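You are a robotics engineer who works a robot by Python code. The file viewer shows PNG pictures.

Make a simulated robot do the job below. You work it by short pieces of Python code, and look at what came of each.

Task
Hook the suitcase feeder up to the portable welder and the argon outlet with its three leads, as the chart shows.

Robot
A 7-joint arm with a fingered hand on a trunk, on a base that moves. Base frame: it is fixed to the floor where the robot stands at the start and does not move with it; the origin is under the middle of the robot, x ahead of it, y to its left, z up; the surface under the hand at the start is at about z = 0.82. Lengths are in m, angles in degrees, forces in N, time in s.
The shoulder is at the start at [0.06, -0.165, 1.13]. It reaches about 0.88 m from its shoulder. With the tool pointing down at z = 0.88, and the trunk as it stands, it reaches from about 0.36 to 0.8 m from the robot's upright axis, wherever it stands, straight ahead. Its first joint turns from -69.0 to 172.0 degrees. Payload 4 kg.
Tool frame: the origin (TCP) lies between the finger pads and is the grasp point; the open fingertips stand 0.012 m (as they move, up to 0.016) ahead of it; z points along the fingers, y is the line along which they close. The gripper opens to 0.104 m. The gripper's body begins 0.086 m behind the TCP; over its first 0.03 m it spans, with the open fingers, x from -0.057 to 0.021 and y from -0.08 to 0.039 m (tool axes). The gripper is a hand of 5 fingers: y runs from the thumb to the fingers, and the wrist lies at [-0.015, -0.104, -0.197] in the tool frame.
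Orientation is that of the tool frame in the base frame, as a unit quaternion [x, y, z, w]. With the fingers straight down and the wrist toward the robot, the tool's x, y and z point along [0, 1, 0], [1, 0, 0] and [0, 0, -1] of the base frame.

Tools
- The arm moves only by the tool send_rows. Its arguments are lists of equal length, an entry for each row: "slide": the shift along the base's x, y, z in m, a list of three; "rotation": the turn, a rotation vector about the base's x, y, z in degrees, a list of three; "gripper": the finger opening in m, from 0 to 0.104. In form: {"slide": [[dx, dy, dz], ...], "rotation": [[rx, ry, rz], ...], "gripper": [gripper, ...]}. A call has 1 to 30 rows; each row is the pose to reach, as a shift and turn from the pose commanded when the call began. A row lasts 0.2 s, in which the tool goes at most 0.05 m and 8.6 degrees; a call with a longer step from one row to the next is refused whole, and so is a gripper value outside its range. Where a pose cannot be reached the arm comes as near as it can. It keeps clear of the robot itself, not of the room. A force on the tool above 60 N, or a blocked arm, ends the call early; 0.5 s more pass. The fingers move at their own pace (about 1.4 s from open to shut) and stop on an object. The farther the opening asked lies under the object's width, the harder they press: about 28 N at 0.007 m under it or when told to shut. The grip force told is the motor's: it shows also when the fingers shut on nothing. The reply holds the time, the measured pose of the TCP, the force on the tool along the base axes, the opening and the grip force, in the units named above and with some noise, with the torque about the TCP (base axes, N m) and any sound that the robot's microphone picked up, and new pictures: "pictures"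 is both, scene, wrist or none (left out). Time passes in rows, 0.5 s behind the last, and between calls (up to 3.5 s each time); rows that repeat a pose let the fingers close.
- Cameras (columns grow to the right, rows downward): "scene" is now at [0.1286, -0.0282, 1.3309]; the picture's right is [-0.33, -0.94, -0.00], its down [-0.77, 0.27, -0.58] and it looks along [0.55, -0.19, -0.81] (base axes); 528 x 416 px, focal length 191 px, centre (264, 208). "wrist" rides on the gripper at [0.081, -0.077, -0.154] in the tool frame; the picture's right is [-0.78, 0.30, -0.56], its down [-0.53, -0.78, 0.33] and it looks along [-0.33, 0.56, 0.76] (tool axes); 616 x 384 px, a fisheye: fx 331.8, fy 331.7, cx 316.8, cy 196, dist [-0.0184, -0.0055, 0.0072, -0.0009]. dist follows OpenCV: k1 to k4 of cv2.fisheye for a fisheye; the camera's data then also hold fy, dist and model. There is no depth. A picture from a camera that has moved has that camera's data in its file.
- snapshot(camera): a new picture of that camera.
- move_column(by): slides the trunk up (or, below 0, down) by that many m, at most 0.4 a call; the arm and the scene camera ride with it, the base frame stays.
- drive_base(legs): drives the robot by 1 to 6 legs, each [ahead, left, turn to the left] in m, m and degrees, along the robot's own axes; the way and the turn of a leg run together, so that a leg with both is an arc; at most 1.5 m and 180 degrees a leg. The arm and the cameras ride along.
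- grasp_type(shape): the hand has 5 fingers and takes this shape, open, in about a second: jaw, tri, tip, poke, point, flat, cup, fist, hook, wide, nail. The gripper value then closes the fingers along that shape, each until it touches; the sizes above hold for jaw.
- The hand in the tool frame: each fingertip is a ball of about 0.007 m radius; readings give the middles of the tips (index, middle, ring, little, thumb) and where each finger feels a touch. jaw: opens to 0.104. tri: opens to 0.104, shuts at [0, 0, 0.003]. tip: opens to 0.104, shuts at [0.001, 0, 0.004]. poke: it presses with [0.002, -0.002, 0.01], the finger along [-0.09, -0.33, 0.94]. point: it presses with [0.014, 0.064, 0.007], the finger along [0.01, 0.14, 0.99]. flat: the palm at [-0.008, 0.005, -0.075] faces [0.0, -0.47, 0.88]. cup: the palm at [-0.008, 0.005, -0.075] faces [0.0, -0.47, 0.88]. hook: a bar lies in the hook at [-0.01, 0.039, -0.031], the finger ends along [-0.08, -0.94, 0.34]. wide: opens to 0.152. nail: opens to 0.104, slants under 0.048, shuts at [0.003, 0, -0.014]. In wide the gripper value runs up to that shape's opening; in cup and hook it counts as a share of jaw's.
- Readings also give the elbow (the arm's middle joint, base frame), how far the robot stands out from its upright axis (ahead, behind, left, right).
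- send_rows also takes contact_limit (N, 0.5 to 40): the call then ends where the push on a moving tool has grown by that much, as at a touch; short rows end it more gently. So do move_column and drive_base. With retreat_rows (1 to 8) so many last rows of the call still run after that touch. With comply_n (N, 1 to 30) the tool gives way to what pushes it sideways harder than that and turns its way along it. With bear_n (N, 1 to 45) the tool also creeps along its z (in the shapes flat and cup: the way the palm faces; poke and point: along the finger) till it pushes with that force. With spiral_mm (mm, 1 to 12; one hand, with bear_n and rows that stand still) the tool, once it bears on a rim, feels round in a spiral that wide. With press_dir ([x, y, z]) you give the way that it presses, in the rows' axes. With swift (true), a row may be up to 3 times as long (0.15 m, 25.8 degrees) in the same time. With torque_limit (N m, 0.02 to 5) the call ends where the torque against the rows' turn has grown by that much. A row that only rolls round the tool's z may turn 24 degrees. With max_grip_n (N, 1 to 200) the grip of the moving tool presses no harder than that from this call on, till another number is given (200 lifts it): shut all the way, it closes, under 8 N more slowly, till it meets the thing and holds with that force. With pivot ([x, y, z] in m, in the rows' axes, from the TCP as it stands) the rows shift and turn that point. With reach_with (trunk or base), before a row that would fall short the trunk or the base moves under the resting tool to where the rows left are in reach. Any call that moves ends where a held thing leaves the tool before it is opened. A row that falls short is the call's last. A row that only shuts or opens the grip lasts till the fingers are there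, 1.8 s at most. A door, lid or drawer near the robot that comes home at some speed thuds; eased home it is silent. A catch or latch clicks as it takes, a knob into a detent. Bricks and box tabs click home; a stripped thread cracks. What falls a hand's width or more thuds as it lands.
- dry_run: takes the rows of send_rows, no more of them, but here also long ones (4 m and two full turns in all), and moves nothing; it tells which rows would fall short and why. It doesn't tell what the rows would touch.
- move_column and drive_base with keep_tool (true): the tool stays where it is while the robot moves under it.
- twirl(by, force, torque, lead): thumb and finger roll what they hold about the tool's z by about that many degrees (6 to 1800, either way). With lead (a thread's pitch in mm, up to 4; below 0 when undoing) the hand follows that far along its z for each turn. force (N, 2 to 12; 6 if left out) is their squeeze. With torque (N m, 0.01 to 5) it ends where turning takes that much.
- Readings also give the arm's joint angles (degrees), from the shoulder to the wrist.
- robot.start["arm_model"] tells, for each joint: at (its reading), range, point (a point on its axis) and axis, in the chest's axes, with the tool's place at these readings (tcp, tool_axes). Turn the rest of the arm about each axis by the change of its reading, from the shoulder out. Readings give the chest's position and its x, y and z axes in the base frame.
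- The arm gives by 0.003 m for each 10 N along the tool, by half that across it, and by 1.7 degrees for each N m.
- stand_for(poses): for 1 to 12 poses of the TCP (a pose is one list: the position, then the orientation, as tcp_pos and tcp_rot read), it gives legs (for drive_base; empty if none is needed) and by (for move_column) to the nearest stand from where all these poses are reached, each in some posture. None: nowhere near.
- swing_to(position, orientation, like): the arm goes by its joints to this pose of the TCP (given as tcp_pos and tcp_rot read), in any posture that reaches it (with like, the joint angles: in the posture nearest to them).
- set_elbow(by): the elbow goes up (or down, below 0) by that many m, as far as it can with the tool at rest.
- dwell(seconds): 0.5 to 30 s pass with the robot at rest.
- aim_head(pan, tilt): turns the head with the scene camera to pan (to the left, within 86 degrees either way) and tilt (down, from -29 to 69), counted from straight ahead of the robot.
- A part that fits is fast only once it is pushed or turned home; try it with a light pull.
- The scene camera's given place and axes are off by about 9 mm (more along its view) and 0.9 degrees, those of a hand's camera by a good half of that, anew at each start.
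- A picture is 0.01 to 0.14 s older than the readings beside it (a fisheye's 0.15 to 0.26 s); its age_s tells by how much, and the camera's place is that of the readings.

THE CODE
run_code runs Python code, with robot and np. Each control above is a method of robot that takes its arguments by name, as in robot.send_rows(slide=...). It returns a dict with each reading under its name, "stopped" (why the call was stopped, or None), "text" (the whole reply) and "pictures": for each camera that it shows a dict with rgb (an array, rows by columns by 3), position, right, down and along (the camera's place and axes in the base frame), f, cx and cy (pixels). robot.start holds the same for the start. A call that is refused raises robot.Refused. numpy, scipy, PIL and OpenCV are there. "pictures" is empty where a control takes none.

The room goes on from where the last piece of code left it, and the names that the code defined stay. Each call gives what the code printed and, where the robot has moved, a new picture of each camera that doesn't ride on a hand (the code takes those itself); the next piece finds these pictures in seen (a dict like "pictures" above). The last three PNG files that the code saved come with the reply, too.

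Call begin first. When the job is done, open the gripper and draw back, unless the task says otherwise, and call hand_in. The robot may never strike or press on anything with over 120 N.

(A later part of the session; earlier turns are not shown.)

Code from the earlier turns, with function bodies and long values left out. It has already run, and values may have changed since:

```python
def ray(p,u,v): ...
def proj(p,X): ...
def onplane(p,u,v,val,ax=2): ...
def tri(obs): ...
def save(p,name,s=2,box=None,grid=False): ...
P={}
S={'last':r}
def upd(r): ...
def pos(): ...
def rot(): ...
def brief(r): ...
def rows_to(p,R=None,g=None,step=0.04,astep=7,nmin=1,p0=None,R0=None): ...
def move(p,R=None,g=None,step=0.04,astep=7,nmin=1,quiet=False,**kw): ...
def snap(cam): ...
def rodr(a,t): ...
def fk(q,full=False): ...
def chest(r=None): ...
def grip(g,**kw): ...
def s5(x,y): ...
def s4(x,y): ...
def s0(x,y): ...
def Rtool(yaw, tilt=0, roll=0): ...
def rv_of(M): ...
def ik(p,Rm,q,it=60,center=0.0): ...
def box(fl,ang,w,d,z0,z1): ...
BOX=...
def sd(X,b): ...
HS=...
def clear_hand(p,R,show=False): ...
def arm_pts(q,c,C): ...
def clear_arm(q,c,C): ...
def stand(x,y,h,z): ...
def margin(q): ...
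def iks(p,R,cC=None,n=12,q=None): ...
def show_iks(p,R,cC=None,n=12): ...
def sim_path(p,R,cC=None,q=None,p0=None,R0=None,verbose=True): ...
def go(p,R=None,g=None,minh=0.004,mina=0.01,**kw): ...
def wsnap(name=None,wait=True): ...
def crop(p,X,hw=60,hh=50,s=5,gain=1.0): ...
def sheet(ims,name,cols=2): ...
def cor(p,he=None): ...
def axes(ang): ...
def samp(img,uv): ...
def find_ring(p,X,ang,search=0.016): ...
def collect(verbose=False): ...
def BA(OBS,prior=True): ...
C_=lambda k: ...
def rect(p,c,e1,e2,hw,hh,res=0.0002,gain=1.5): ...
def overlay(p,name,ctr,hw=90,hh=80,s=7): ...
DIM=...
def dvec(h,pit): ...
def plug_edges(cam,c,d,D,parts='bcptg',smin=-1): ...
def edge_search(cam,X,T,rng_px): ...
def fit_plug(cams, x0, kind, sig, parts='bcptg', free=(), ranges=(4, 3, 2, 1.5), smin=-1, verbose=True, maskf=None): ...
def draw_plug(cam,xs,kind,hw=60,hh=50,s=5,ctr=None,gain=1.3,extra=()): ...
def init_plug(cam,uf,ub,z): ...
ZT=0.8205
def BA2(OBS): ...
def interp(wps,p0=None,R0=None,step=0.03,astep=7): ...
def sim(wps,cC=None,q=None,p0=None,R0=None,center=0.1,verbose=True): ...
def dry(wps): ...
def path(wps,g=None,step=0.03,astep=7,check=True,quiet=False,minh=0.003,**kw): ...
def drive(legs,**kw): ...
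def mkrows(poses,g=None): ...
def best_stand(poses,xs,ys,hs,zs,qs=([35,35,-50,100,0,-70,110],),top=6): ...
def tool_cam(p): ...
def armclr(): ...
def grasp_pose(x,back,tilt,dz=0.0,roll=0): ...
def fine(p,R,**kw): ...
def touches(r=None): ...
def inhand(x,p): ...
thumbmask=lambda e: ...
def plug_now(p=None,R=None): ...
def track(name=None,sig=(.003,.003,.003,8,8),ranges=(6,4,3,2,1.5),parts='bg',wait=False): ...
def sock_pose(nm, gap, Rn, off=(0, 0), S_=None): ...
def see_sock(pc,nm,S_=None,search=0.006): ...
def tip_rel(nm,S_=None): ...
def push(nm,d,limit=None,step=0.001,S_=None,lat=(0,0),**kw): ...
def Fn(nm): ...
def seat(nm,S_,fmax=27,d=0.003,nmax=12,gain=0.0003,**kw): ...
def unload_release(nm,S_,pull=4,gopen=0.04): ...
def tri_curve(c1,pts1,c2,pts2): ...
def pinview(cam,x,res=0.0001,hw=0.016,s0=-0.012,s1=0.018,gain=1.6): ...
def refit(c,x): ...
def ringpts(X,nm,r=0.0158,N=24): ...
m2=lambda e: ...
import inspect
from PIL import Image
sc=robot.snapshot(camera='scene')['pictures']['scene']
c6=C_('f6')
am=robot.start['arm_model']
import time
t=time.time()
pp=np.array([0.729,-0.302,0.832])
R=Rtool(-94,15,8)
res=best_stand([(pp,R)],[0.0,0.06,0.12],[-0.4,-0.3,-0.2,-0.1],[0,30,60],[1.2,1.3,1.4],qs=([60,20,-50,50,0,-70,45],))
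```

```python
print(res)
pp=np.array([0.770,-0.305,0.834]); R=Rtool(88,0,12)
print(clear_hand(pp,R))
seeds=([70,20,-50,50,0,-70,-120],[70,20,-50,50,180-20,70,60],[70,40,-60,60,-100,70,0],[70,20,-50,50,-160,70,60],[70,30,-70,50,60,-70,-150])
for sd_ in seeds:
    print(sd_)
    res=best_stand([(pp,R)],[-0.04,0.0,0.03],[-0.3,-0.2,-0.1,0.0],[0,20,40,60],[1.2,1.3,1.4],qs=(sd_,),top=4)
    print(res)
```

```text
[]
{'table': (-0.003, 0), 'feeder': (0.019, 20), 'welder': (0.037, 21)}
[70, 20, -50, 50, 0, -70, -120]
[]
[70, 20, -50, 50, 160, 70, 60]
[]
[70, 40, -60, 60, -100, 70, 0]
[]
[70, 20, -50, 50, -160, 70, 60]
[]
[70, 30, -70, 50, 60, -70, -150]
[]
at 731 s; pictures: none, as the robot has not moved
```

```python
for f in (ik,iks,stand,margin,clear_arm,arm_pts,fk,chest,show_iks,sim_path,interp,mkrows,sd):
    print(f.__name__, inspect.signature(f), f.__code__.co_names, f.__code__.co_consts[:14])
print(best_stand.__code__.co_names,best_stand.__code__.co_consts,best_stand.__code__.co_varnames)
print(robot.stand_for(poses=[list(pp)+list(R.as_quat())])['text'])
```

```text
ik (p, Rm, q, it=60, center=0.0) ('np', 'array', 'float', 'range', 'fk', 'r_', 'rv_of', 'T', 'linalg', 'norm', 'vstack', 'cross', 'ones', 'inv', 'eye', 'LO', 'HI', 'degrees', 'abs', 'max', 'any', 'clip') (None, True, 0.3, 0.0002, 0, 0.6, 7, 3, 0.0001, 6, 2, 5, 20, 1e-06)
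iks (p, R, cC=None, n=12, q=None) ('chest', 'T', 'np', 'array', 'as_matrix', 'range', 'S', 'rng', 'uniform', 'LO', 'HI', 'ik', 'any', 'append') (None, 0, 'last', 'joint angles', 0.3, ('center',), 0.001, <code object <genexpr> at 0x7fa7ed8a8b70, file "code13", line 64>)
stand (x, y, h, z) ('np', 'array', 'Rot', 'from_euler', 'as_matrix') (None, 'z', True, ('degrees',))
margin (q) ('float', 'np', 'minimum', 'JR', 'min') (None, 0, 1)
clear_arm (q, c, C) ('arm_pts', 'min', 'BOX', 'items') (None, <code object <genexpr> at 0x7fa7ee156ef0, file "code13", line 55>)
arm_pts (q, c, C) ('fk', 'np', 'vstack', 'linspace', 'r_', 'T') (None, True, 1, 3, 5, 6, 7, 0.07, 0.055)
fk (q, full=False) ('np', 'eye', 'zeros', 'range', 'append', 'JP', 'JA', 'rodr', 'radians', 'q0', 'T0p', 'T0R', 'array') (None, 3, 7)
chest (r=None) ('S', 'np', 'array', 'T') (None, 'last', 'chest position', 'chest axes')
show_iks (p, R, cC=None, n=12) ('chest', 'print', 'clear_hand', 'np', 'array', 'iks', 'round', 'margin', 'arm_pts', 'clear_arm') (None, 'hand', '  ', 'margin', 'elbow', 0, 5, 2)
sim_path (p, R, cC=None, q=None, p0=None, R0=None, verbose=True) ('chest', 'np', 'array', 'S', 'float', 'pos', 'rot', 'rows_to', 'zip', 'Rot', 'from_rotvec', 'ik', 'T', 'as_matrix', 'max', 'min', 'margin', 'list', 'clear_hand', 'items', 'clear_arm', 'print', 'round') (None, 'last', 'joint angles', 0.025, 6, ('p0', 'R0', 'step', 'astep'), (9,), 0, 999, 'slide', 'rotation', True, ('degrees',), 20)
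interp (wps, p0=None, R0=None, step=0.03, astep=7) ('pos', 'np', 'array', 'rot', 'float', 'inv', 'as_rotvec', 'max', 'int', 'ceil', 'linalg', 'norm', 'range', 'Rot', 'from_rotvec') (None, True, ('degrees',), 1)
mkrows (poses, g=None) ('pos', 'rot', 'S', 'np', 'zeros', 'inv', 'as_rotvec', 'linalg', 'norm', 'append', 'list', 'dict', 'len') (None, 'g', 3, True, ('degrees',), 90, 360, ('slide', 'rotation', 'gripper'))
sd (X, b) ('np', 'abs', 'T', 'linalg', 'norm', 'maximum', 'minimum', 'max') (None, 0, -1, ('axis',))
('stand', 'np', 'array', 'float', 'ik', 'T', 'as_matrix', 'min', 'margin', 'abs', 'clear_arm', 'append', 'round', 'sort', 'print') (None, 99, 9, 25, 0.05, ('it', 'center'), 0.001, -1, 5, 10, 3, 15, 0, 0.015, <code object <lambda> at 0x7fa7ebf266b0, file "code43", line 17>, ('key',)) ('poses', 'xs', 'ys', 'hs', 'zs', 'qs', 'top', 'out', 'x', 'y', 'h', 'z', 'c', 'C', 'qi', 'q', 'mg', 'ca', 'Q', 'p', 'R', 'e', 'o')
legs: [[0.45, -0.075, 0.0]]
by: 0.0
at 731 s; pictures: scene
```

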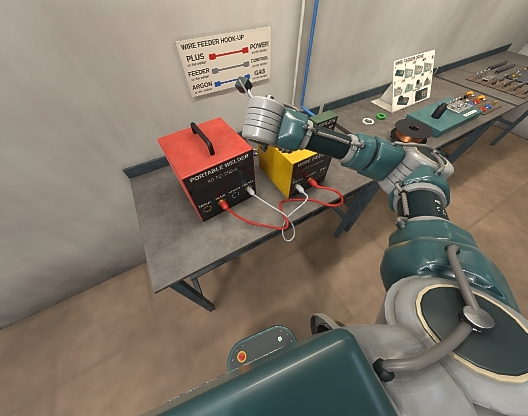

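```python
for st in [(0.0,-0.2,40,1.3),(0.0,-0.2,60,1.35),(0.0,-0.1,40,1.3),(0.05,-0.15,40,1.35),(0.05,-0.3,60,1.35),(0.05,-0.15,60,1.4)]:
    cC=stand(*st)
    print(st, 'shoulder',(cC[0]+cC[1]@np.array([0.0576,-0.1635,0])).round(3))
    show_iks(pp,R,cC=cC,n=14)
```

```text
(0.0, -0.2, 40, 1.3) shoulder [ 0.149 -0.288  1.3  ]
hand {'table': (-0.003, 0), 'feeder': (0.019, 20), 'welder': (0.037, 21)}
   [ 45.  61. -64.  51.  67. -45.  37.] margin 49 elbow [ 0.44 -0.43  1.18] (-0.016, 'feeder')
   [ 43.  18.  61.  51. -23. -64. -17.] margin 41 elbow [ 0.4  -0.23  1.08] (-0.036, 'welder')
   [ 70.  16. 112.  51. 113.  45. 140.] margin 32 elbow [ 0.45 -0.18  1.18] (-0.008, 'feeder')
   [  43.   61.  -59.   51. -115.   46. -144.] margin 28 elbow [ 0.43 -0.43  1.18] (-0.017, 'feeder')
   [ 54.  63. -82.  51.  76. -40.  39.] margin 49 elbow [ 0.45 -0.42  1.2 ] (-0.013, 'feeder')
   [  59.   63.  -91.   51. -101.   38. -140.] margin 32 elbow [ 0.45 -0.42  1.21] (-0.011, 'feeder')
   [ 55.  14.  85.  51. -43. -57. -29.] margin 37 elbow [ 0.42 -0.19  1.12] (-0.029, 'welder')
(0.0, -0.2, 60, 1.35) shoulder [ 0.17  -0.232  1.35 ]
hand {'table': (-0.003, 0), 'feeder': (0.019, 20), 'welder': (0.037, 21)}
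   [ 13.  76. -59.  46.  97. -25.  32.] margin 44 elbow [ 0.47 -0.37  1.26] (-0.002, 'feeder')
   [   1.   73.  -38.   46.  -93.   30. -148.] margin 24 elbow [ 0.46 -0.38  1.24] (-0.005, 'feeder')
   [ -7.  55.  15.  46.  50. -48.  21.] margin 44 elbow [ 0.41 -0.38  1.16] (-0.02, 'feeder')
   [ 22.  77. -74.  46. 104. -23.  31.] margin 44 elbow [ 0.47 -0.36  1.26] (-0.0, 'feeder')
   [  20.   77.  -71.   46.  -78.   23. -149.] margin 23 elbow [ 0.47 -0.36  1.26] (-0.001, 'feeder')
(0.0, -0.1, 40, 1.3) shoulder [ 0.149 -0.188  1.3  ]
hand {'table': (-0.003, 0), 'feeder': (0.019, 20), 'welder': (0.037, 21)}
   [ 38.  67. -60.  44.  82. -40.  20.] margin 42 elbow [ 0.42 -0.36  1.19] (-0.015, 'feeder')
   [ 49.  26.  81.  44. -31. -60. -33.] margin 42 elbow [ 0.43 -0.17  1.11] (-0.043, 'welder')
   [ 57.  26.  97.  44. -47. -55. -40.] margin 42 elbow [ 0.45 -0.16  1.14] (-0.026, 'welder')
   [  46.   68.  -75.   44.  -91.   37. -160.] margin 12 elbow [ 0.43 -0.35  1.2 ] (-0.013, 'feeder')
   [ 66.  28. 114.  44. 116.  48. 134.] margin 33 elbow [ 0.46 -0.15  1.18] (-0.006, 'feeder')
(0.05, -0.15, 40, 1.35) shoulder [ 0.199 -0.238  1.35 ]
hand {'table': (-0.003, 0), 'feeder': (0.019, 20), 'welder': (0.037, 21)}
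   [ 34.  67. -67.  58.  68. -34.  43.] margin 56 elbow [ 0.46 -0.42  1.23] (-0.006, 'feeder')
   [ 65.  16. 117.  58. 126.  45. 125.] margin 30 elbow [ 0.49 -0.14  1.2 ] (0.001, 'feeder')
   [ 12.  56. -18.  58.  49. -48.  30.] margin 56 elbow [ 0.42 -0.41  1.16] (-0.02, 'feeder')
   [  33.   67.  -65.   58. -112.   35. -137.] margin 35 elbow [ 0.46 -0.42  1.23] (-0.007, 'feeder')
   [  53.   68.  -98.   58. -102.   27. -132.] margin 40 elbow [ 0.48 -0.4   1.26] (-0.0, 'feeder')
   [ 49.  13.  91.  58. -34. -57. -40.] margin 36 elbow [ 0.45 -0.15  1.13] (-0.029, 'welder')
(0.05, -0.3, 60, 1.35) shoulder [ 0.22  -0.332  1.35 ]
hand {'table': (-0.003, 0), 'feeder': (0.019, 20), 'welder': (0.037, 21)}
   [ 23.  78. -68.  67.  63. -32.  72.] margin 65 elbow [ 0.53 -0.46  1.27] (0.004, 'feeder')
   [ 36.  78. -85.  67.  65. -29.  75.] margin 62 elbow [ 0.53 -0.45  1.28] (0.006, 'feeder')
   [ 45.  14.  96.  67. -35. -57. -30.] margin 37 elbow [ 0.42 -0.19  1.12] (-0.031, 'welder')
   [-10.  57.   2.  67.  43. -52.  50.] margin 56 elbow [ 0.46 -0.49  1.17] (-0.033, 'hF')
   [  42.   79.  -92.   67. -114.   28. -104.] margin 50 elbow [ 0.53 -0.45  1.29] (0.007, 'feeder')
   [ 64.  21. 122.  67. 127.  43. 131.] margin 25 elbow [ 0.48 -0.16  1.2 ] (-0.002, 'feeder')
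   [   6.   75.  -43.   67. -121.   36. -112.] margin 43 elbow [ 0.51 -0.47  1.25] (0.0, 'feeder')
   [  58.   78. -114.   67.   69.  -25.   79.] margin 33 elbow [ 0.54 -0.43  1.3 ] (0.009, 'feeder')
(0.05, -0.15, 60, 1.4) shoulder [ 0.22  -0.182  1.4  ]
hand {'table': (-0.003, 0), 'feeder': (0.019, 20), 'welder': (0.037, 21)}
   [  47.   74. -133.   49.   26.    6.  137.] margin 14 elbow [ 0.53 -0.28  1.32] (0.014, 'feeder')
   [  -2.   75.  -56.   49.  -78.   14. -148.] margin 24 elbow [ 0.5  -0.34  1.3 ] (0.007, 'feeder')
   [ 21.  29.  93.  49. -10. -56. -30.] margin 47 elbow [ 0.43 -0.18  1.13] (-0.026, 'welder')
   [  0.  33.  60.  49.  19. -55.  -6.] margin 47 elbow [ 0.4  -0.27  1.13] (-0.024, 'feeder')
   [-15.  71. -32.  49.  89. -20.  34.] margin 47 elbow [ 0.49 -0.35  1.28] (0.003, 'feeder')
   [ 44.  36. 128.  49. 138.  46. 125.] margin 19 elbow [ 0.49 -0.14  1.2 ] (0.001, 'feeder')
at 731 s; pictures: none, as the robot has not moved
```

```python
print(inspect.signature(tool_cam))
for yaw,tilt,roll,p in ((-60,0,0,(0.2,-0.3,1.12)),(-80,0,0,(0.2,-0.3,1.12)),(-80,0,-20,(0.16,-0.3,1.12)),(-50,-20,0,(0.16,-0.3,1.12))):
    R=Rtool(yaw,tilt,roll)
    print(yaw,tilt,roll,R.apply([-0.33,0.56,0.76]).round(2),(np.array(p)+R.apply([0.081,-0.077,-0.154])).round(2))
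    sim([(np.array([0.25,-0.28,1.15]),Rtool(0,10,0)),(np.array(p),R)])
```

```text
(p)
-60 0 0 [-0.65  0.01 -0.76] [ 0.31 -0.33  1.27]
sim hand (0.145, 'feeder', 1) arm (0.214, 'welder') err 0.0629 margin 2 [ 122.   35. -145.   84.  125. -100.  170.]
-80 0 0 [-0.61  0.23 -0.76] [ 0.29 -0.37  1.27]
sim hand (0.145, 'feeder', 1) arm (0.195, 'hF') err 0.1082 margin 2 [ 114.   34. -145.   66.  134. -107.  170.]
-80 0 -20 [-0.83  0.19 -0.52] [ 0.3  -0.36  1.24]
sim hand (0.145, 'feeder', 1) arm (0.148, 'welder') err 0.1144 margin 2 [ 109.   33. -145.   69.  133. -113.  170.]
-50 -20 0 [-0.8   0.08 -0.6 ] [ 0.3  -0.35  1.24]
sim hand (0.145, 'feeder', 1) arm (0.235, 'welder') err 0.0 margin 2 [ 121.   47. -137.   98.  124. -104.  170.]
at 731 s; pictures: none, as the robot has not moved
```

```python
for yaw,tilt,roll,p in ((10,-30,0,(0.18,-0.1,1.12)),(10,-40,0,(0.15,-0.05,1.12)),(0,-30,10,(0.18,-0.15,1.12)),(-20,-25,0,(0.16,-0.25,1.12)),(-20,-35,0,(0.16,-0.2,1.1))):
    R=Rtool(yaw,tilt,roll)
    cp=np.array(p)+R.apply([0.081,-0.077,-0.154])
    tgt=np.array([-0.2,-0.05,0.6])-cp; tgt/=np.linalg.norm(tgt)
    print(yaw,tilt,roll,R.apply([-0.33,0.56,0.76]).round(2),cp.round(2),'angle to column',np.degrees(np.arccos(tgt@R.apply([-0.33,0.56,0.76]))).round(), R.inv().apply(tgt).round(2))
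    sim([(np.array([0.25,-0.25,1.15]),Rtool(10,5,0)),(np.array(p),R)])
```

```text
10 -30 0 [-0.56 -0.67 -0.49] [0.31 0.   1.21] angle to column 39.0 [-0.17 -0.05  0.98]
sim hand (0.133, 'welder', 21) arm (0.201, 'welder') err 0.0 margin 3 [ 113.    9. -125.   93.  117. -107.  139.]
10 -40 0 [-0.63 -0.68 -0.37] [0.3  0.05 1.19] angle to column 39.0 [-0.01  0.02  1.  ]
sim hand (0.115, 'welder', 21) arm (0.188, 'welder') err 0.0 margin 3 [ 111.    0. -125.   85.  127. -111.  136.]
0 -30 10 [-0.67 -0.47 -0.58] [ 0.33 -0.09  1.22] angle to column 32.0 [-0.18  0.08  0.98]
sim hand (0.131, 'hW', 21) arm (0.202, 'hW') err 0.0 margin 3 [ 112.   26. -122.   97.  116. -104.  139.]
-20 -25 0 [-0.77 -0.31 -0.55] [ 0.32 -0.23  1.23] angle to column 34.0 [-0.28  0.01  0.96]
sim hand (0.147, 'welder', 0) arm (0.216, 'hW') err 0.0 margin 3 [ 115.   38. -129.  102.  116. -108.  155.]
-20 -35 0 [-0.86 -0.28 -0.43] [ 0.33 -0.18  1.18] angle to column 33.0 [-0.14  0.07  0.99]
sim hand (0.116, 'welder', 21) arm (0.162, 'hW') err 0.0 margin 3 [ 109.   29. -128.   93.  124. -108.  150.]
at 731 s; pictures: none, as the robot has not moved
```

```python
ims=[]
for pan in (0,70,-80):
    r=robot.aim_head(pan=pan,tilt=69); upd(r)
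    p_=r['pictures']['scene']; P['h%d'%pan]=p_
    print(pan,p_['position'])
    save(p_,'h%d.png'%pan,2)
r=robot.aim_head(pan=-20,tilt=55); upd(r)
```

```text
0 [-0.1302 -0.0405  1.5099]
70 [-0.1705  0.0162  1.5099]
-80 [-0.1802 -0.1002  1.5096]
at 738 s; pictures: scene, h0.png, h70.png, h-80.png
```

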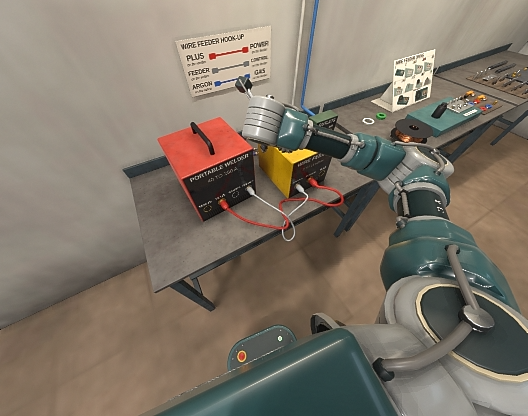

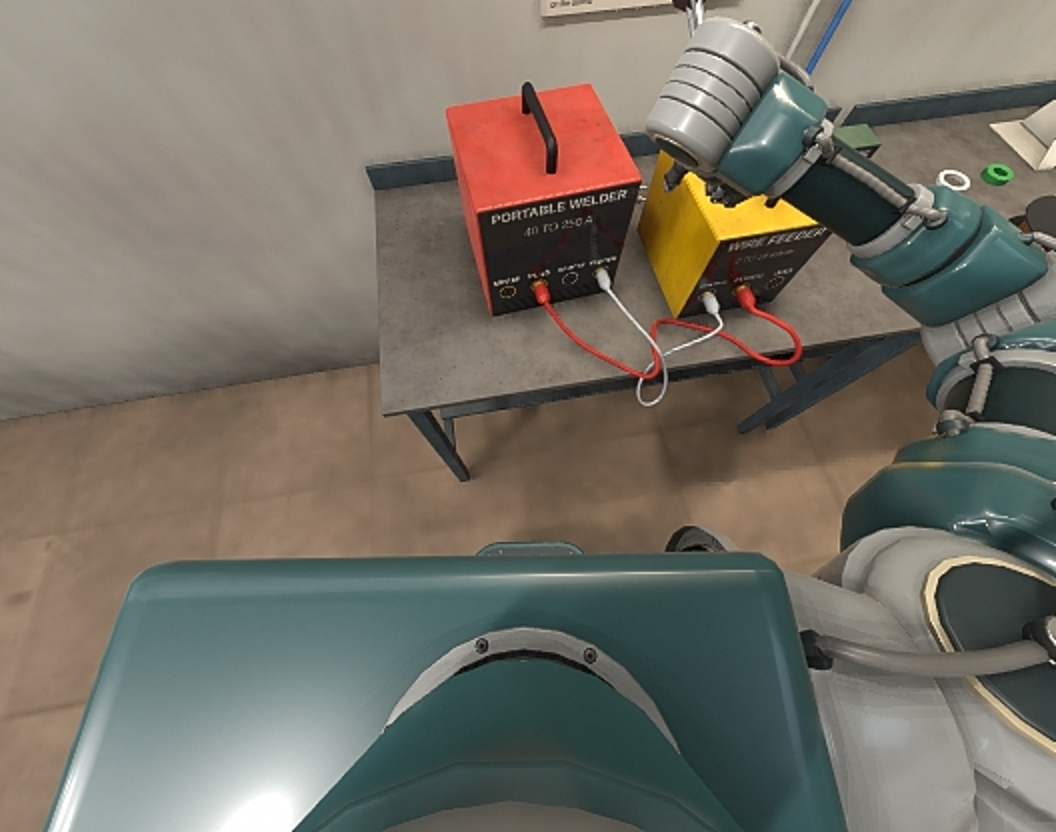

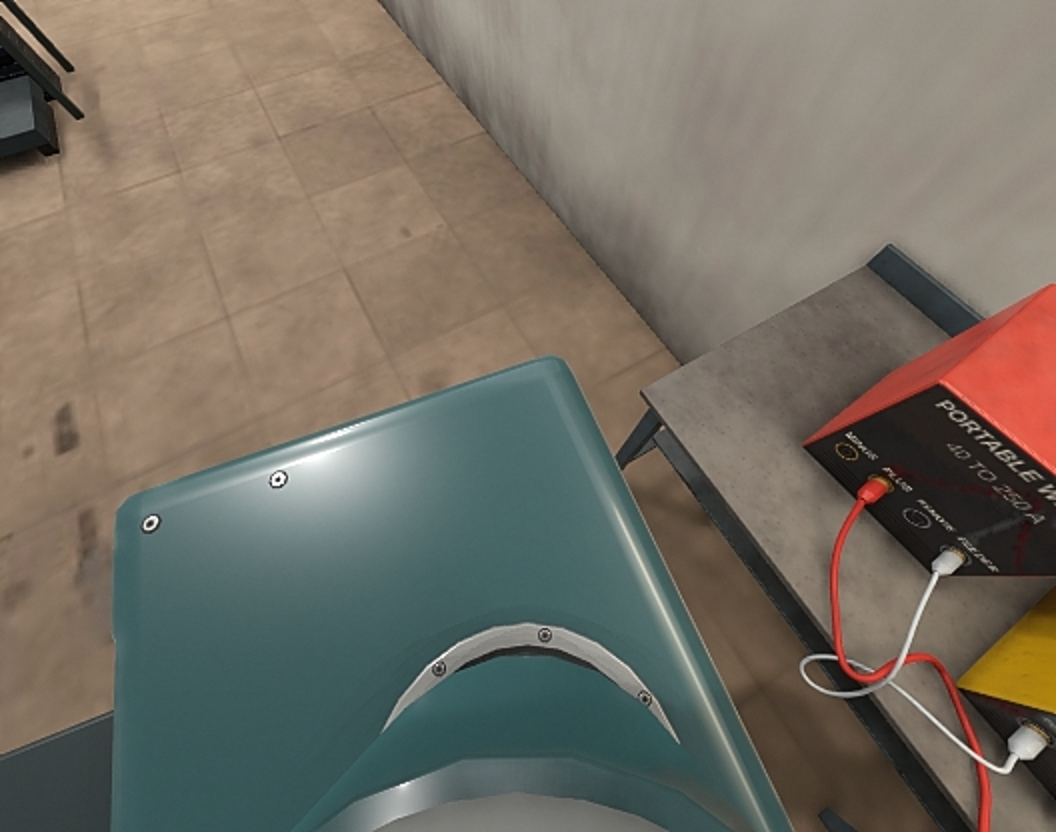

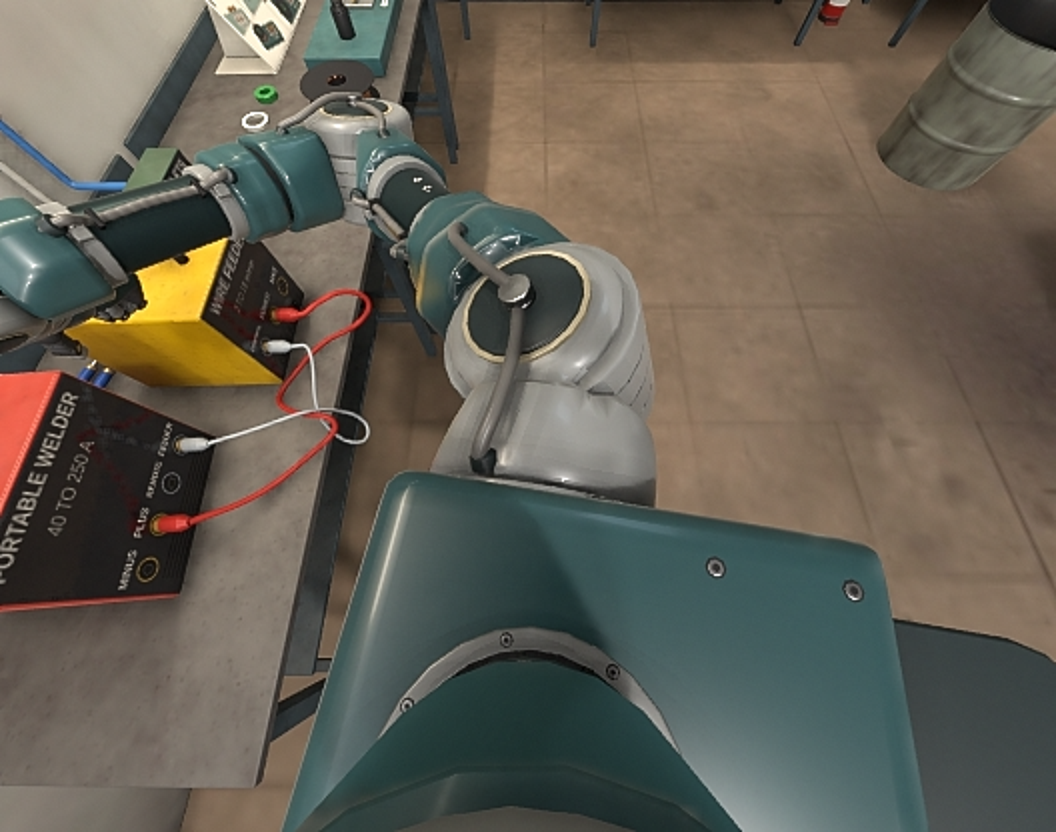

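```python
pp=np.array([0.770,-0.305,0.834]); R=Rtool(88,0,10)
def edge_d(x,y): return 0.1855-(0.9842*x+0.1771*y)
out=[]
for x_,y_ in ((0.06,-0.1),(0.08,-0.2),(0.10,-0.3),(0.11,-0.2),(0.09,-0.1),(0.07,0.0)):
  for h in (15,30,45,60):
    for z in (1.33,1.40):
        c,C=stand(x_,y_,h,z)
        for qi in ([40,70,-80,67,65,-30,70],[25,65,-55,67,60,-35,60]):
            q,e=ik(C.T@(pp-c),C.T@R.as_matrix(),np.array(qi,float),it=40,center=0.0)[:2]
            if e<0.001:
                ca=clear_arm(q,c,C)
                out.append((ca[0],ca[1],x_,y_,h,z,round(edge_d(x_,y_),3),q.round(),margin(q)))
out.sort(key=lambda t:-t[0])
for o in out[:25]: print(o)
```

```text
(0.011, 'feeder', 0.11, -0.2, 60, 1.33, 0.113, array([ 25.,  93., -89.,  85.,  36., -19., 110.]), 53.906652796034706)
(0.011, 'feeder', 0.11, -0.2, 60, 1.33, 0.113, array([ -2.,  93., -65.,  85.,  34., -18., 114.]), 53.54885825190203)
(0.011, 'feeder', 0.11, -0.2, 60, 1.4, 0.113, array([ 17.,  82., -85.,  72.,  27., -16., 119.]), 53.3464324787042)
(0.011, 'feeder', 0.11, -0.2, 60, 1.4, 0.113, array([ -6.,  81., -58.,  72.,  33., -18., 108.]), 60.31062696485625)
(0.011, 'feeder', 0.09, -0.1, 60, 1.33, 0.115, array([  53.,   95., -127.,   72.,   32.,   -3.,  114.]), 19.6869594374718)
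(0.011, 'feeder', 0.09, -0.1, 60, 1.33, 0.115, array([  46.,   94., -121.,   72.,   19.,   -3.,  128.]), 26.315121282160604)
(0.01, 'feeder', 0.08, -0.2, 60, 1.4, 0.142, array([ 21.,  80., -87.,  65.,  46., -13., 100.]), 60.03732949315)
(0.01, 'feeder', 0.09, -0.1, 60, 1.4, 0.115, array([-17.,  80., -55.,  59.,  52.,  -1.,  90.]), 48.69768064540123)
(0.01, 'feeder', 0.09, -0.1, 60, 1.4, 0.115, array([-16.,  80., -57.,  59.,  41.,  -1., 102.]), 50.25382200664883)
(0.009, 'feeder', 0.06, -0.1, 60, 1.33, 0.144, array([-64.,  93., -16.,  64.,  38.,   3., 115.]), 2.036044215169447)
(0.009, 'feeder', 0.06, -0.1, 60, 1.33, 0.144, array([-63.,  93., -17.,  64.,  35.,   3., 118.]), 3.1124883393792757)
(0.009, 'feeder', 0.06, -0.1, 60, 1.4, 0.144, array([  29.,   77., -115.,   49.,   53.,    8.,  105.]), 32.06552542372688)
(0.009, 'feeder', 0.06, -0.1, 60, 1.4, 0.144, array([  32.,   77., -120.,   49.,   58.,    9.,  102.]), 26.912823594225472)
(0.009, 'feeder', 0.08, -0.2, 60, 1.33, 0.142, array([ -1.,  91., -61.,  78.,  50., -17.,  95.]), 56.05825600673809)
(0.009, 'feeder', 0.1, -0.3, 60, 1.4, 0.14, array([ 28.,  76., -84.,  72.,  42., -28., 101.]), 63.44664909053664)
(0.008, 'feeder', 0.08, -0.2, 60, 1.33, 0.142, array([ 25.,  91., -88.,  78.,  51., -17.,  94.]), 56.17210338285297)
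(0.007, 'feeder', 0.08, -0.2, 60, 1.4, 0.142, array([ -0.,  78., -60.,  65.,  50., -16.,  88.]), 62.60307928214367)
(0.007, 'feeder', 0.07, 0.0, 60, 1.33, 0.117, array([ -6.,  87., -88.,  52.,  55.,  19., 103.]), 49.50157381257151)
(0.007, 'feeder', 0.07, 0.0, 60, 1.33, 0.117, array([-19.,  87., -73.,  52.,  52.,  18., 104.]), 46.74280916319099)
(0.006, 'feeder', 0.1, -0.3, 60, 1.33, 0.14, array([ 32.,  86., -83.,  84.,  46., -33.,  97.]), 59.58956278049354)
(0.005, 'feeder', 0.1, -0.3, 60, 1.33, 0.14, array([  8.,  85., -57.,  84.,  46., -35.,  94.]), 59.55681270569359)
(0.005, 'feeder', 0.1, -0.3, 60, 1.4, 0.14, array([  8.,  74., -57.,  72.,  41., -32.,  92.]), 70.04559395696897)
(0.004, 'feeder', 0.07, 0.0, 60, 1.4, 0.117, array([   5.,   71., -106.,   30.,   56.,   24.,  111.]), 28.492037826172957)
(0.003, 'feeder', 0.11, -0.2, 45, 1.4, 0.113, array([ 33.,  71., -83.,  71.,  43., -28.,  85.]), 63.546397460295694)
(0.003, 'feeder', 0.09, -0.1, 45, 1.4, 0.115, array([ 29.,  74., -86.,  59.,  67., -14.,  61.]), 57.28796417853445)
at 738 s; pictures: none, as the robot has not moved
```

```python
r=robot.move_column(by=0.07); upd(r)
print(pos(), r['chest position'])
r=path([(np.array([0.36,-0.38,1.27]),Rtool(35,10,0))],quiet=True)
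print(r['stopped'],pos(),r['joint angles'],r['elbow'])
def legs_to(x,y,h):
    bx,by,bh=S['last']['robot x, y, heading']
    a=np.radians(bh); dx,dy=x-bx,y-by
    L=[]
    if np.hypot(dx,dy)>0.005: L.append([float(dx*np.cos(a)+dy*np.sin(a)),float(-dx*np.sin(a)+dy*np.cos(a)),0.0])
    if abs(h-bh)>0.7: L.append([0.0,0.0,float(h-bh)])
    return L
r=drive(legs_to(-0.10,-0.16,25),keep_tool=True)
print(S['last']['stopped'],pos(),S['last']['joint angles'],S['last']['elbow'],S['last']['robot x, y, heading'])
```

```text
[ 0.3299 -0.2567  1.2414] [-0.2407, -0.0406, 1.398]
sim hand (0.18, 'hF', 1) arm (0.338, 'hW') err 0.0 margin 8 [ 87.  62. -75.  98.  53. -93.  90.]
None [ 0.3557 -0.3772  1.2674] [75.3, 59.8, -59.3, 99.8, 47.9, -98.6, 86.4] [0.0018, -0.4863, 1.3597]
None [-0.095, -0.1578, 20.0] [0.353, -0.3841, 1.2685] [-0.0945, -0.1666, 1.3936]
None [ 0.353  -0.3841  1.2685] [83.3, 91.9, -66.3, 143.3, 66.5, -113.4, 119.9] [0.1399, -0.615, 1.3992] [-0.095, -0.1578, 20.0]
at 749 s; pictures: scene
```

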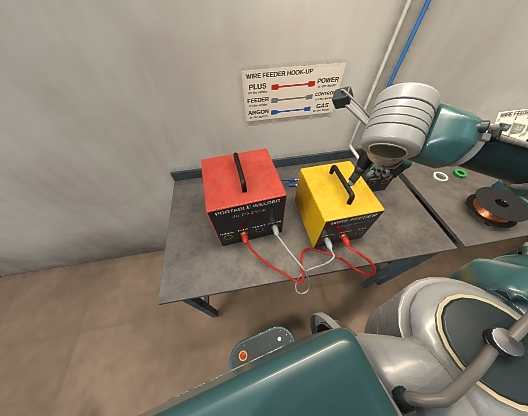

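```python
r=path([(np.array([0.55,-0.36,1.27]),Rtool(55,5,0)),(np.array([0.68,-0.30,1.22]),Rtool(75,0,0))],quiet=True)
print(r['stopped'],pos(),r['joint angles'],r['elbow'])
wsnap('b1',wait=True); save(P['b1'],'b1.png',2)
```

```text
sim hand (0.146, 'wall', 5) arm (0.242, 'hF') err 0.0 margin 4 [ 87.  52. -80.  71.  56. -74.  56.]
None [ 0.6782 -0.2984  1.2196] [82.4, 52.9, -72.5, 73.3, 52.3, -77.3, 54.7] [0.3112, -0.4682, 1.3698]
at 752 s; pictures: scene, b1.png
```

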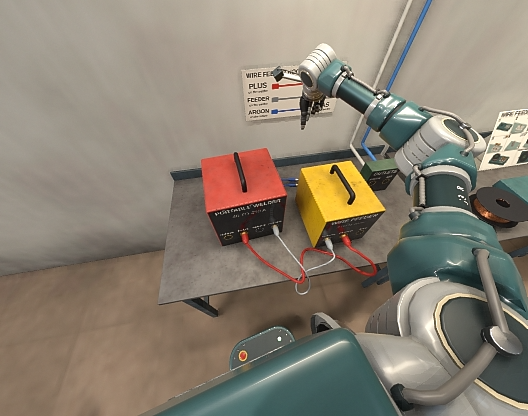

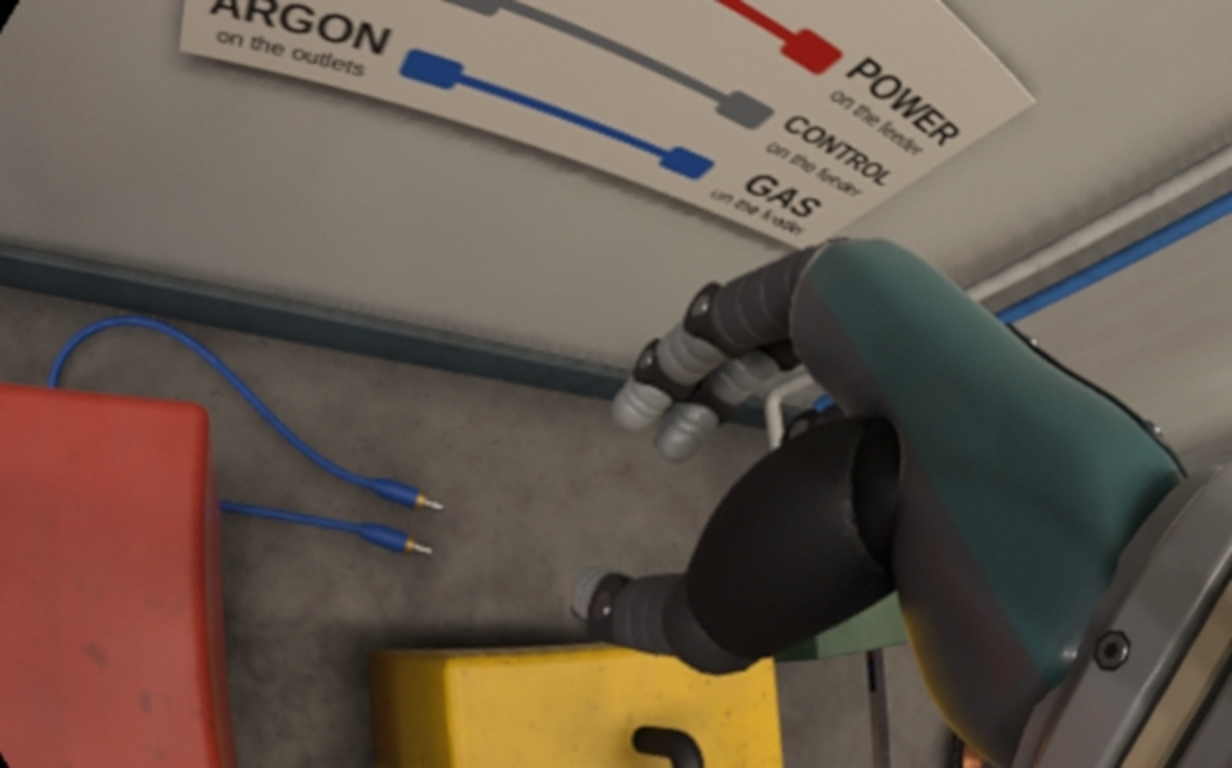

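```python
cb=C_('b1')
for nm,uv in dict(tipF=(442,507),frontF=(422,501),rearF=(372,484),c1=(310,453),c2=(250,395),c3=(190,340),c4=(130,320),c5=(75,340),c6=(52,385),tipN=(431,551),frontN=(410,546),rearN=(360,529),n1=(222,506),wall1=(300,338),wall2=(600,397),fb=(372,655)).items():
    print(nm,onplane(cb,uv[0]/2,uv[1]/2,ZT+(0.006 if nm[0] not in 'wf' or nm[:5]=='front' else 0)).round(3))
r=drive(legs_to(0.02,-0.19,40),keep_tool=True)
print(S['last']['stopped'],pos(),S['last']['joint angles'],S['last']['elbow'],S['last']['robot x, y, heading'])
```

```text
tipF [ 0.767 -0.349  0.826]
frontF [ 0.767 -0.331  0.826]
rearF [ 0.77  -0.285  0.826]
c1 [ 0.78  -0.226  0.826]
c2 [ 0.812 -0.162  0.826]
c3 [ 0.84  -0.094  0.826]
c4 [ 0.838 -0.034  0.826]
c5 [0.804 0.009 0.826]
c6 [0.761 0.013 0.826]
tipN [ 0.727 -0.346  0.827]
frontN [ 0.727 -0.327  0.826]
rearN [ 0.73  -0.282  0.826]
n1 [ 0.715 -0.166  0.826]
wall1 [ 0.879 -0.189  0.82 ]
wall2 [ 0.924 -0.494  0.82 ]
fb [ 0.63  -0.311  0.82 ]
None [0.0166, -0.1948, 40.4] [0.678, -0.293, 1.2209] [0.0232, -0.1963, 1.393]
None [ 0.678  -0.293   1.2209] [73.1, 93.9, -69.2, 112.6, 56.9, -82.9, 75.0] [0.3907, -0.5424, 1.3993] [0.0166, -0.1948, 40.4]
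at 758 s; pictures: scene
```

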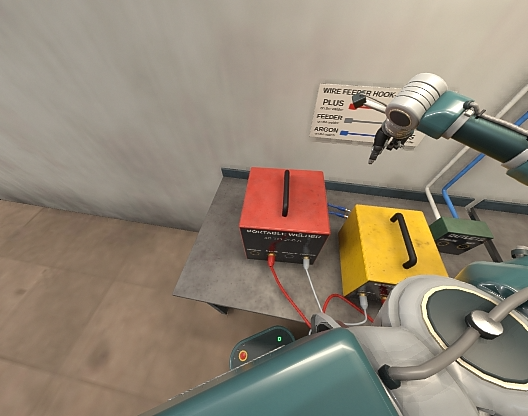

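```python
Rg=Rtool(86,0,10)
r=path([(np.array([0.765,-0.30,1.08]),Rg)],quiet=True)
print(r['stopped'],pos(),r['joint angles'],r['elbow'])
r=drive(legs_to(0.085,-0.22,55),keep_tool=True)
print(S['last']['stopped'],pos(),S['last']['joint angles'],S['last']['elbow'],S['last']['robot x, y, heading'])
r=robot.aim_head(pan=-55,tilt=50); upd(r)
wsnap('b2',wait=True); save(P['b2'],'b2.png',2)
sim([(np.array([0.770,-0.305,0.834]),Rg)])
```

```text
sim hand (0.058, 'wall', 5) arm (0.133, 'wall') err 0.0 margin 36 [ 61.  80. -72.  80.  66. -59.  51.]
None [ 0.7671 -0.3001  1.0805] [63.1, 80.6, -75.1, 79.9, 66.5, -59.4, 51.3] [0.438, -0.4897, 1.3618]
None [0.0854, -0.216, 55.0] [0.7665, -0.3024, 1.0799] [0.0912, -0.2204, 1.3938]
None [ 0.7665 -0.3024  1.0799] [58.6, 106.9, -85.2, 100.9, 66.1, -49.7, 68.3] [0.4866, -0.5098, 1.4358] [0.0854, -0.216, 55.0]
sim hand (0.011, 'feeder', 20) arm (0.007, 'feeder') err 0.0 margin 43 [ 27.  77. -84.  70.  45. -23.  94.]
at 766 s; pictures: scene, b2.png
```

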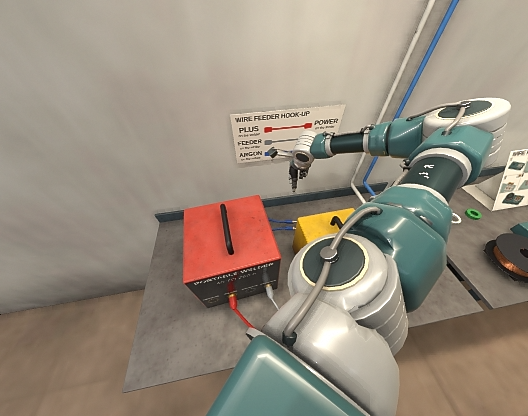

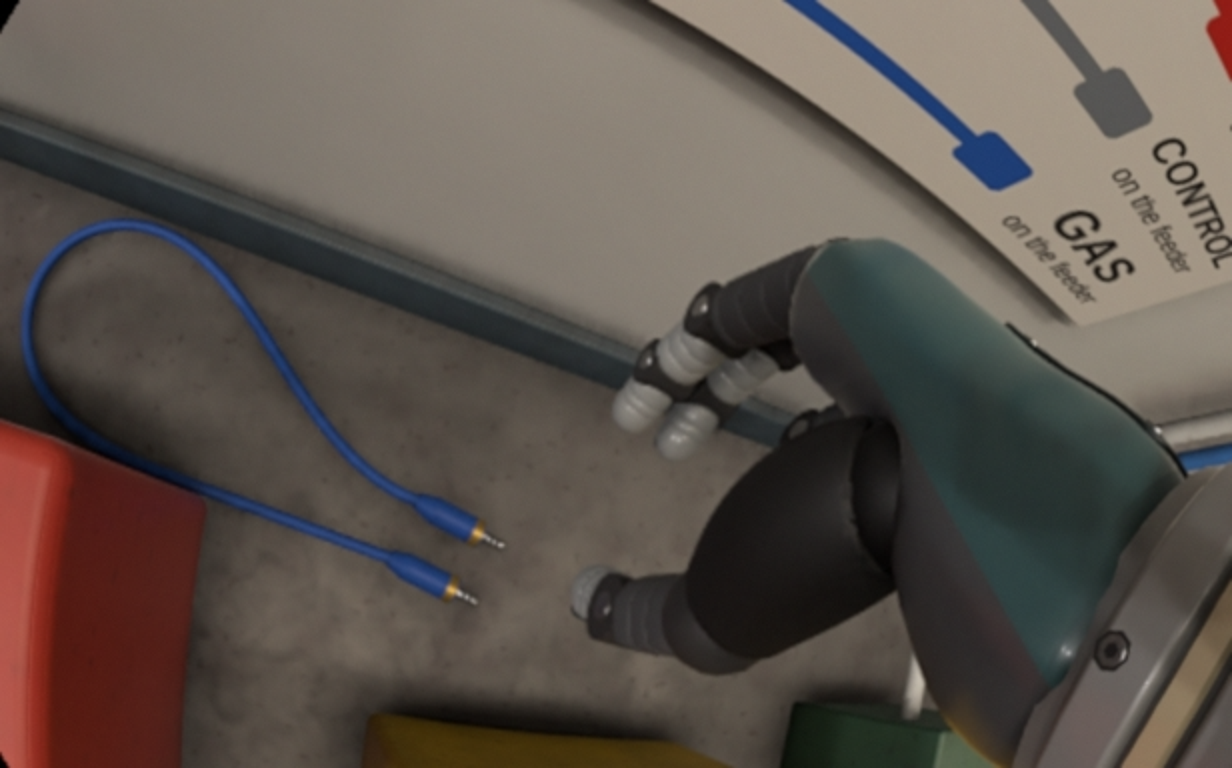

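```python
r=path([(np.array([0.772,-0.305,0.93]),Rtool(86,0,11))],quiet=True,contact_limit=None) if False else path([(np.array([0.772,-0.305,0.93]),Rtool(86,0,11))],quiet=True)
print(r['stopped'],pos(),r['joint angles'],r['elbow'],armclr())
wsnap('b3',wait=True); save(P['b3'],'b3.png',2)
c2_,c3_=C_('b2'),C_('b3')
xF=init_plug(c2_,(481/2,536/2),(416/2,500/2),ZT+0.008); print(xF)
ims=[draw_plug(c,[xF],'blue',hw=50,hh=40,s=6) for c in (c2_,c3_)]
sheet(ims,'ov.png')
```

```text
sim hand (0.042, 'welder', 21) arm (0.07, 'feeder') err 0.0 margin 42 [ 39.  91. -88.  85.  56. -31.  83.]
None [ 0.7719 -0.3062  0.9291] [49.1, 91.2, -97.8, 85.3, 54.6, -30.8, 84.6] [0.5385, -0.4532, 1.382] (0.069, 'feeder')
[  0.7665  -0.333    0.8285 -93.7384   0.    ]
at 769 s; pictures: scene, b3.png, ov.png
```

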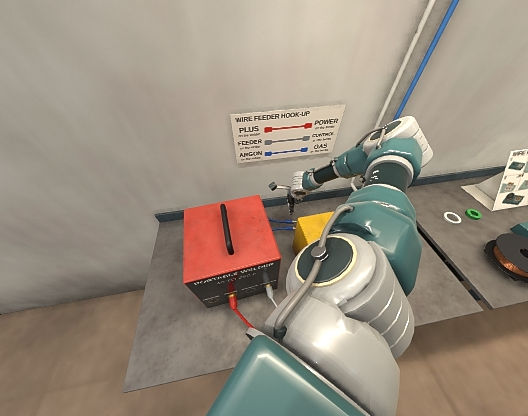

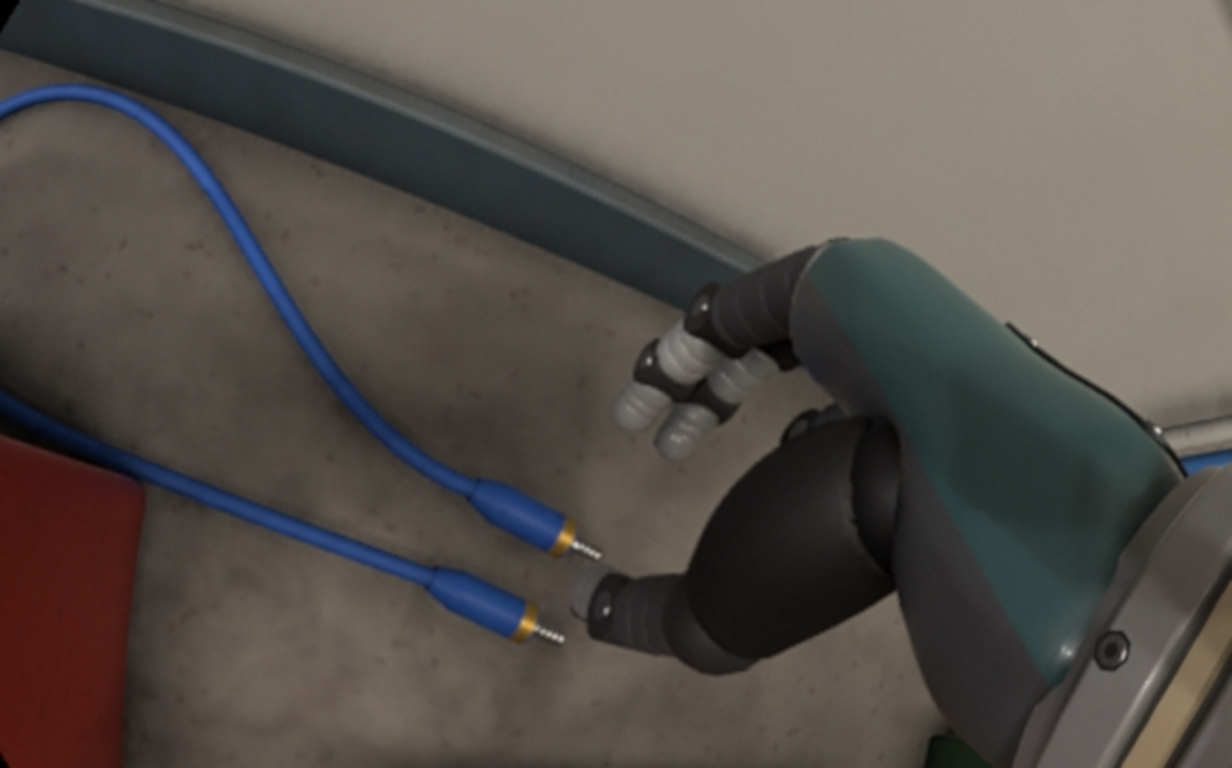

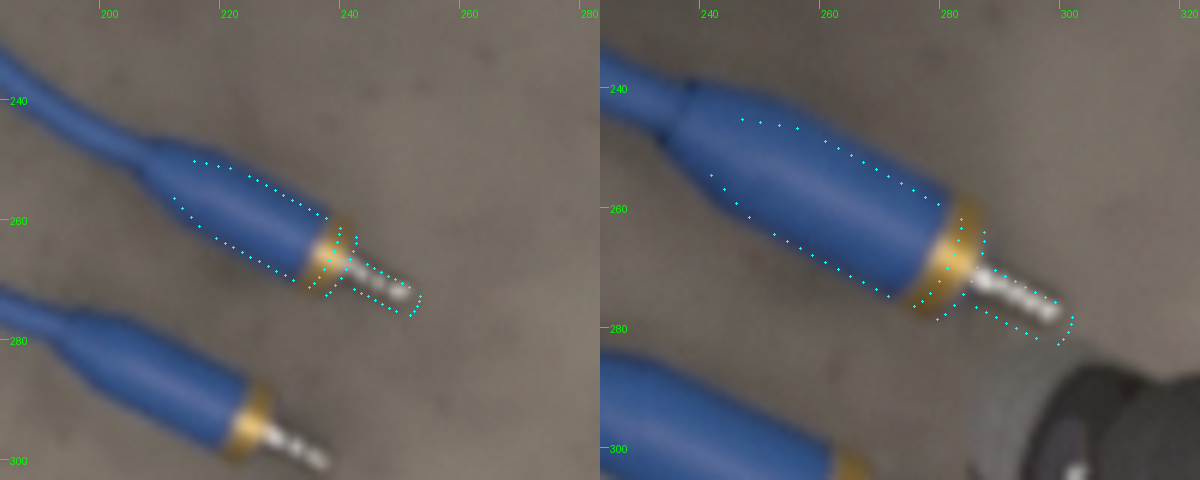

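```python
DIM['blue'].update(R=0.0088,Lb=0.034,Lc=0.012,rc=0.0048,rp=0.003,Lp=0.017,c0=0.0003,c1=0.006)
x0=xF.copy(); x0[0]+=0.0012; x0[1]+=0.0008; x0[2]=ZT+0.0088
xF2=fit_plug([c2_,c3_],x0,'blue',(0.002,0.002,0.0005,3,1),free=('R','Lb','Lc','c1'))
print(xF2,DIM['blue'])
xN0=init_plug(c3_,(532/2,627/2),(432/2,577/2),ZT+0.0088)
xN=fit_plug([c2_,c3_],xN0,'blue',(0.002,0.002,0.0005,3,1))
print(xN)
ims=[draw_plug(c,[xF2,xN],'blue',hw=55,hh=50,s=5) for c in (c2_,c3_)]
sheet(ims,'ov.png')
```

```text
blue [  0.7678  -0.3301   0.8298 -92.3275  -0.1229] sd [0.0002 0.0002 0.0005 0.3552 0.7958] {'R': np.float64(0.0086), 'Lb': np.float64(0.0331), 'Lc': np.float64(0.0124), 'c1': np.float64(0.0061)} rms 0.58
(array([  0.7678,  -0.3301,   0.8298, -92.3275,  -0.1229]), {'R': np.float64(0.008585902524288154), 'Lb': np.float64(0.03308777247160718), 'Lc': np.float64(0.012443818375663138), 'rc': 0.0048, 'rp': 0.003, 'Lp': 0.017, 'c0': 0.0003, 'c1': np.float64(0.006113340894039021)}) {'R': 0.0088, 'Lb': 0.034, 'Lc': 0.012, 'rc': 0.0048, 'rp': 0.003, 'Lp': 0.017, 'c0': 0.0003, 'c1': 0.006}
blue [  0.7281  -0.3282   0.8292 -91.6969   0.266 ] sd [0.0001 0.0002 0.0005 0.2764 0.7279] {} rms 0.7
(array([  0.7281,  -0.3282,   0.8292, -91.6969,   0.266 ]), {'R': 0.0088, 'Lb': 0.034, 'Lc': 0.012, 'rc': 0.0048, 'rp': 0.003, 'Lp': 0.017, 'c0': 0.0003, 'c1': 0.006})
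Traceback (most recent call last):
  File "code136", line 8, in <module>
    ims=[draw_plug(c,[xF2,xN],'blue',hw=55,hh=50,s=5) for c in (c2_,c3_)]
         ~~~~~~~~~^^^^^^^^^^^^^^^^^^^^^^^^^^^^^^^^^^^
  File "code28", line 55, in draw_plug
    xs=np.atleast_2d(xs); ctr=np.mean([x[:3]-0.01*dvec(x[3],x[4]) for x in xs],0) if ctr is None else ctr
ValueError: setting an array element with a sequence. The requested array has an inhomogeneous shape after 2 dimensions. The detected shape was (2, 2) + inhomogeneous part.
at 769 s; pictures: none, as the robot has not moved
```

```python
xF2,D_=xF2; xN=xN[0]
DIM['blue'].update({k:float(v) for k,v in D_.items()})
Rg=Rtool(87.7,0,10)
pg=xF2[:3]-0.021*dvec(xF2[3],0); pg[2]=ZT+0.0148; pg[0]+=0.002
print(pg,clear_hand(pg,Rg))
grip(0.029,max_grip_n=12)
r=path([(pg+[0,0,0.028],Rg)],quiet=True,step=0.015,contact_limit=4)
print(r['stopped'],pos(),r['joint angles'],r['elbow'],armclr(),r['fingertips'])
sim([(pg,Rg)])
wsnap('b4',wait=True); save(P['b4'],'b4.png',2)
c4_=C_('b4')
sc=robot.snapshot(camera='scene')['pictures']['scene']
save(sc,'sc.png',6,box=(240,130,400,270))
Image.fromarray(draw_plug(c4_,[xF2,xN],'blue',hw=70,hh=60,s=5)).save('ov.png')
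```

```text
[ 0.7707 -0.3091  0.8353] {'table': (-0.001, 0), 'feeder': (0.011, 20), 'welder': (0.038, 21)}
sim hand (0.019, 'feeder', 20) arm (0.019, 'feeder') err 0.0 margin 51 [ 35.  82. -91.  75.  47. -23.  92.]
None [ 0.7714 -0.3088  0.8631] [42.3, 82.4, -100.0, 75.5, 45.8, -22.4, 94.8] [0.5524, -0.4261, 1.3411] (0.019, 'feeder') [[0.0081, 0.0225, 0.0039], [-0.0092, 0.0215, 0.0036], [-0.0246, -0.0064, -0.056], [-0.0368, -0.008, -0.0623], [0.0, -0.0233, 0.0035]]
sim hand (0.011, 'feeder', 20) arm (0.01, 'feeder') err 0.0 margin 51 [ 36.  78. -96.  70.  45. -20.  96.]
at 773 s; pictures: scene, b4.png, sc.png, ov.png
```

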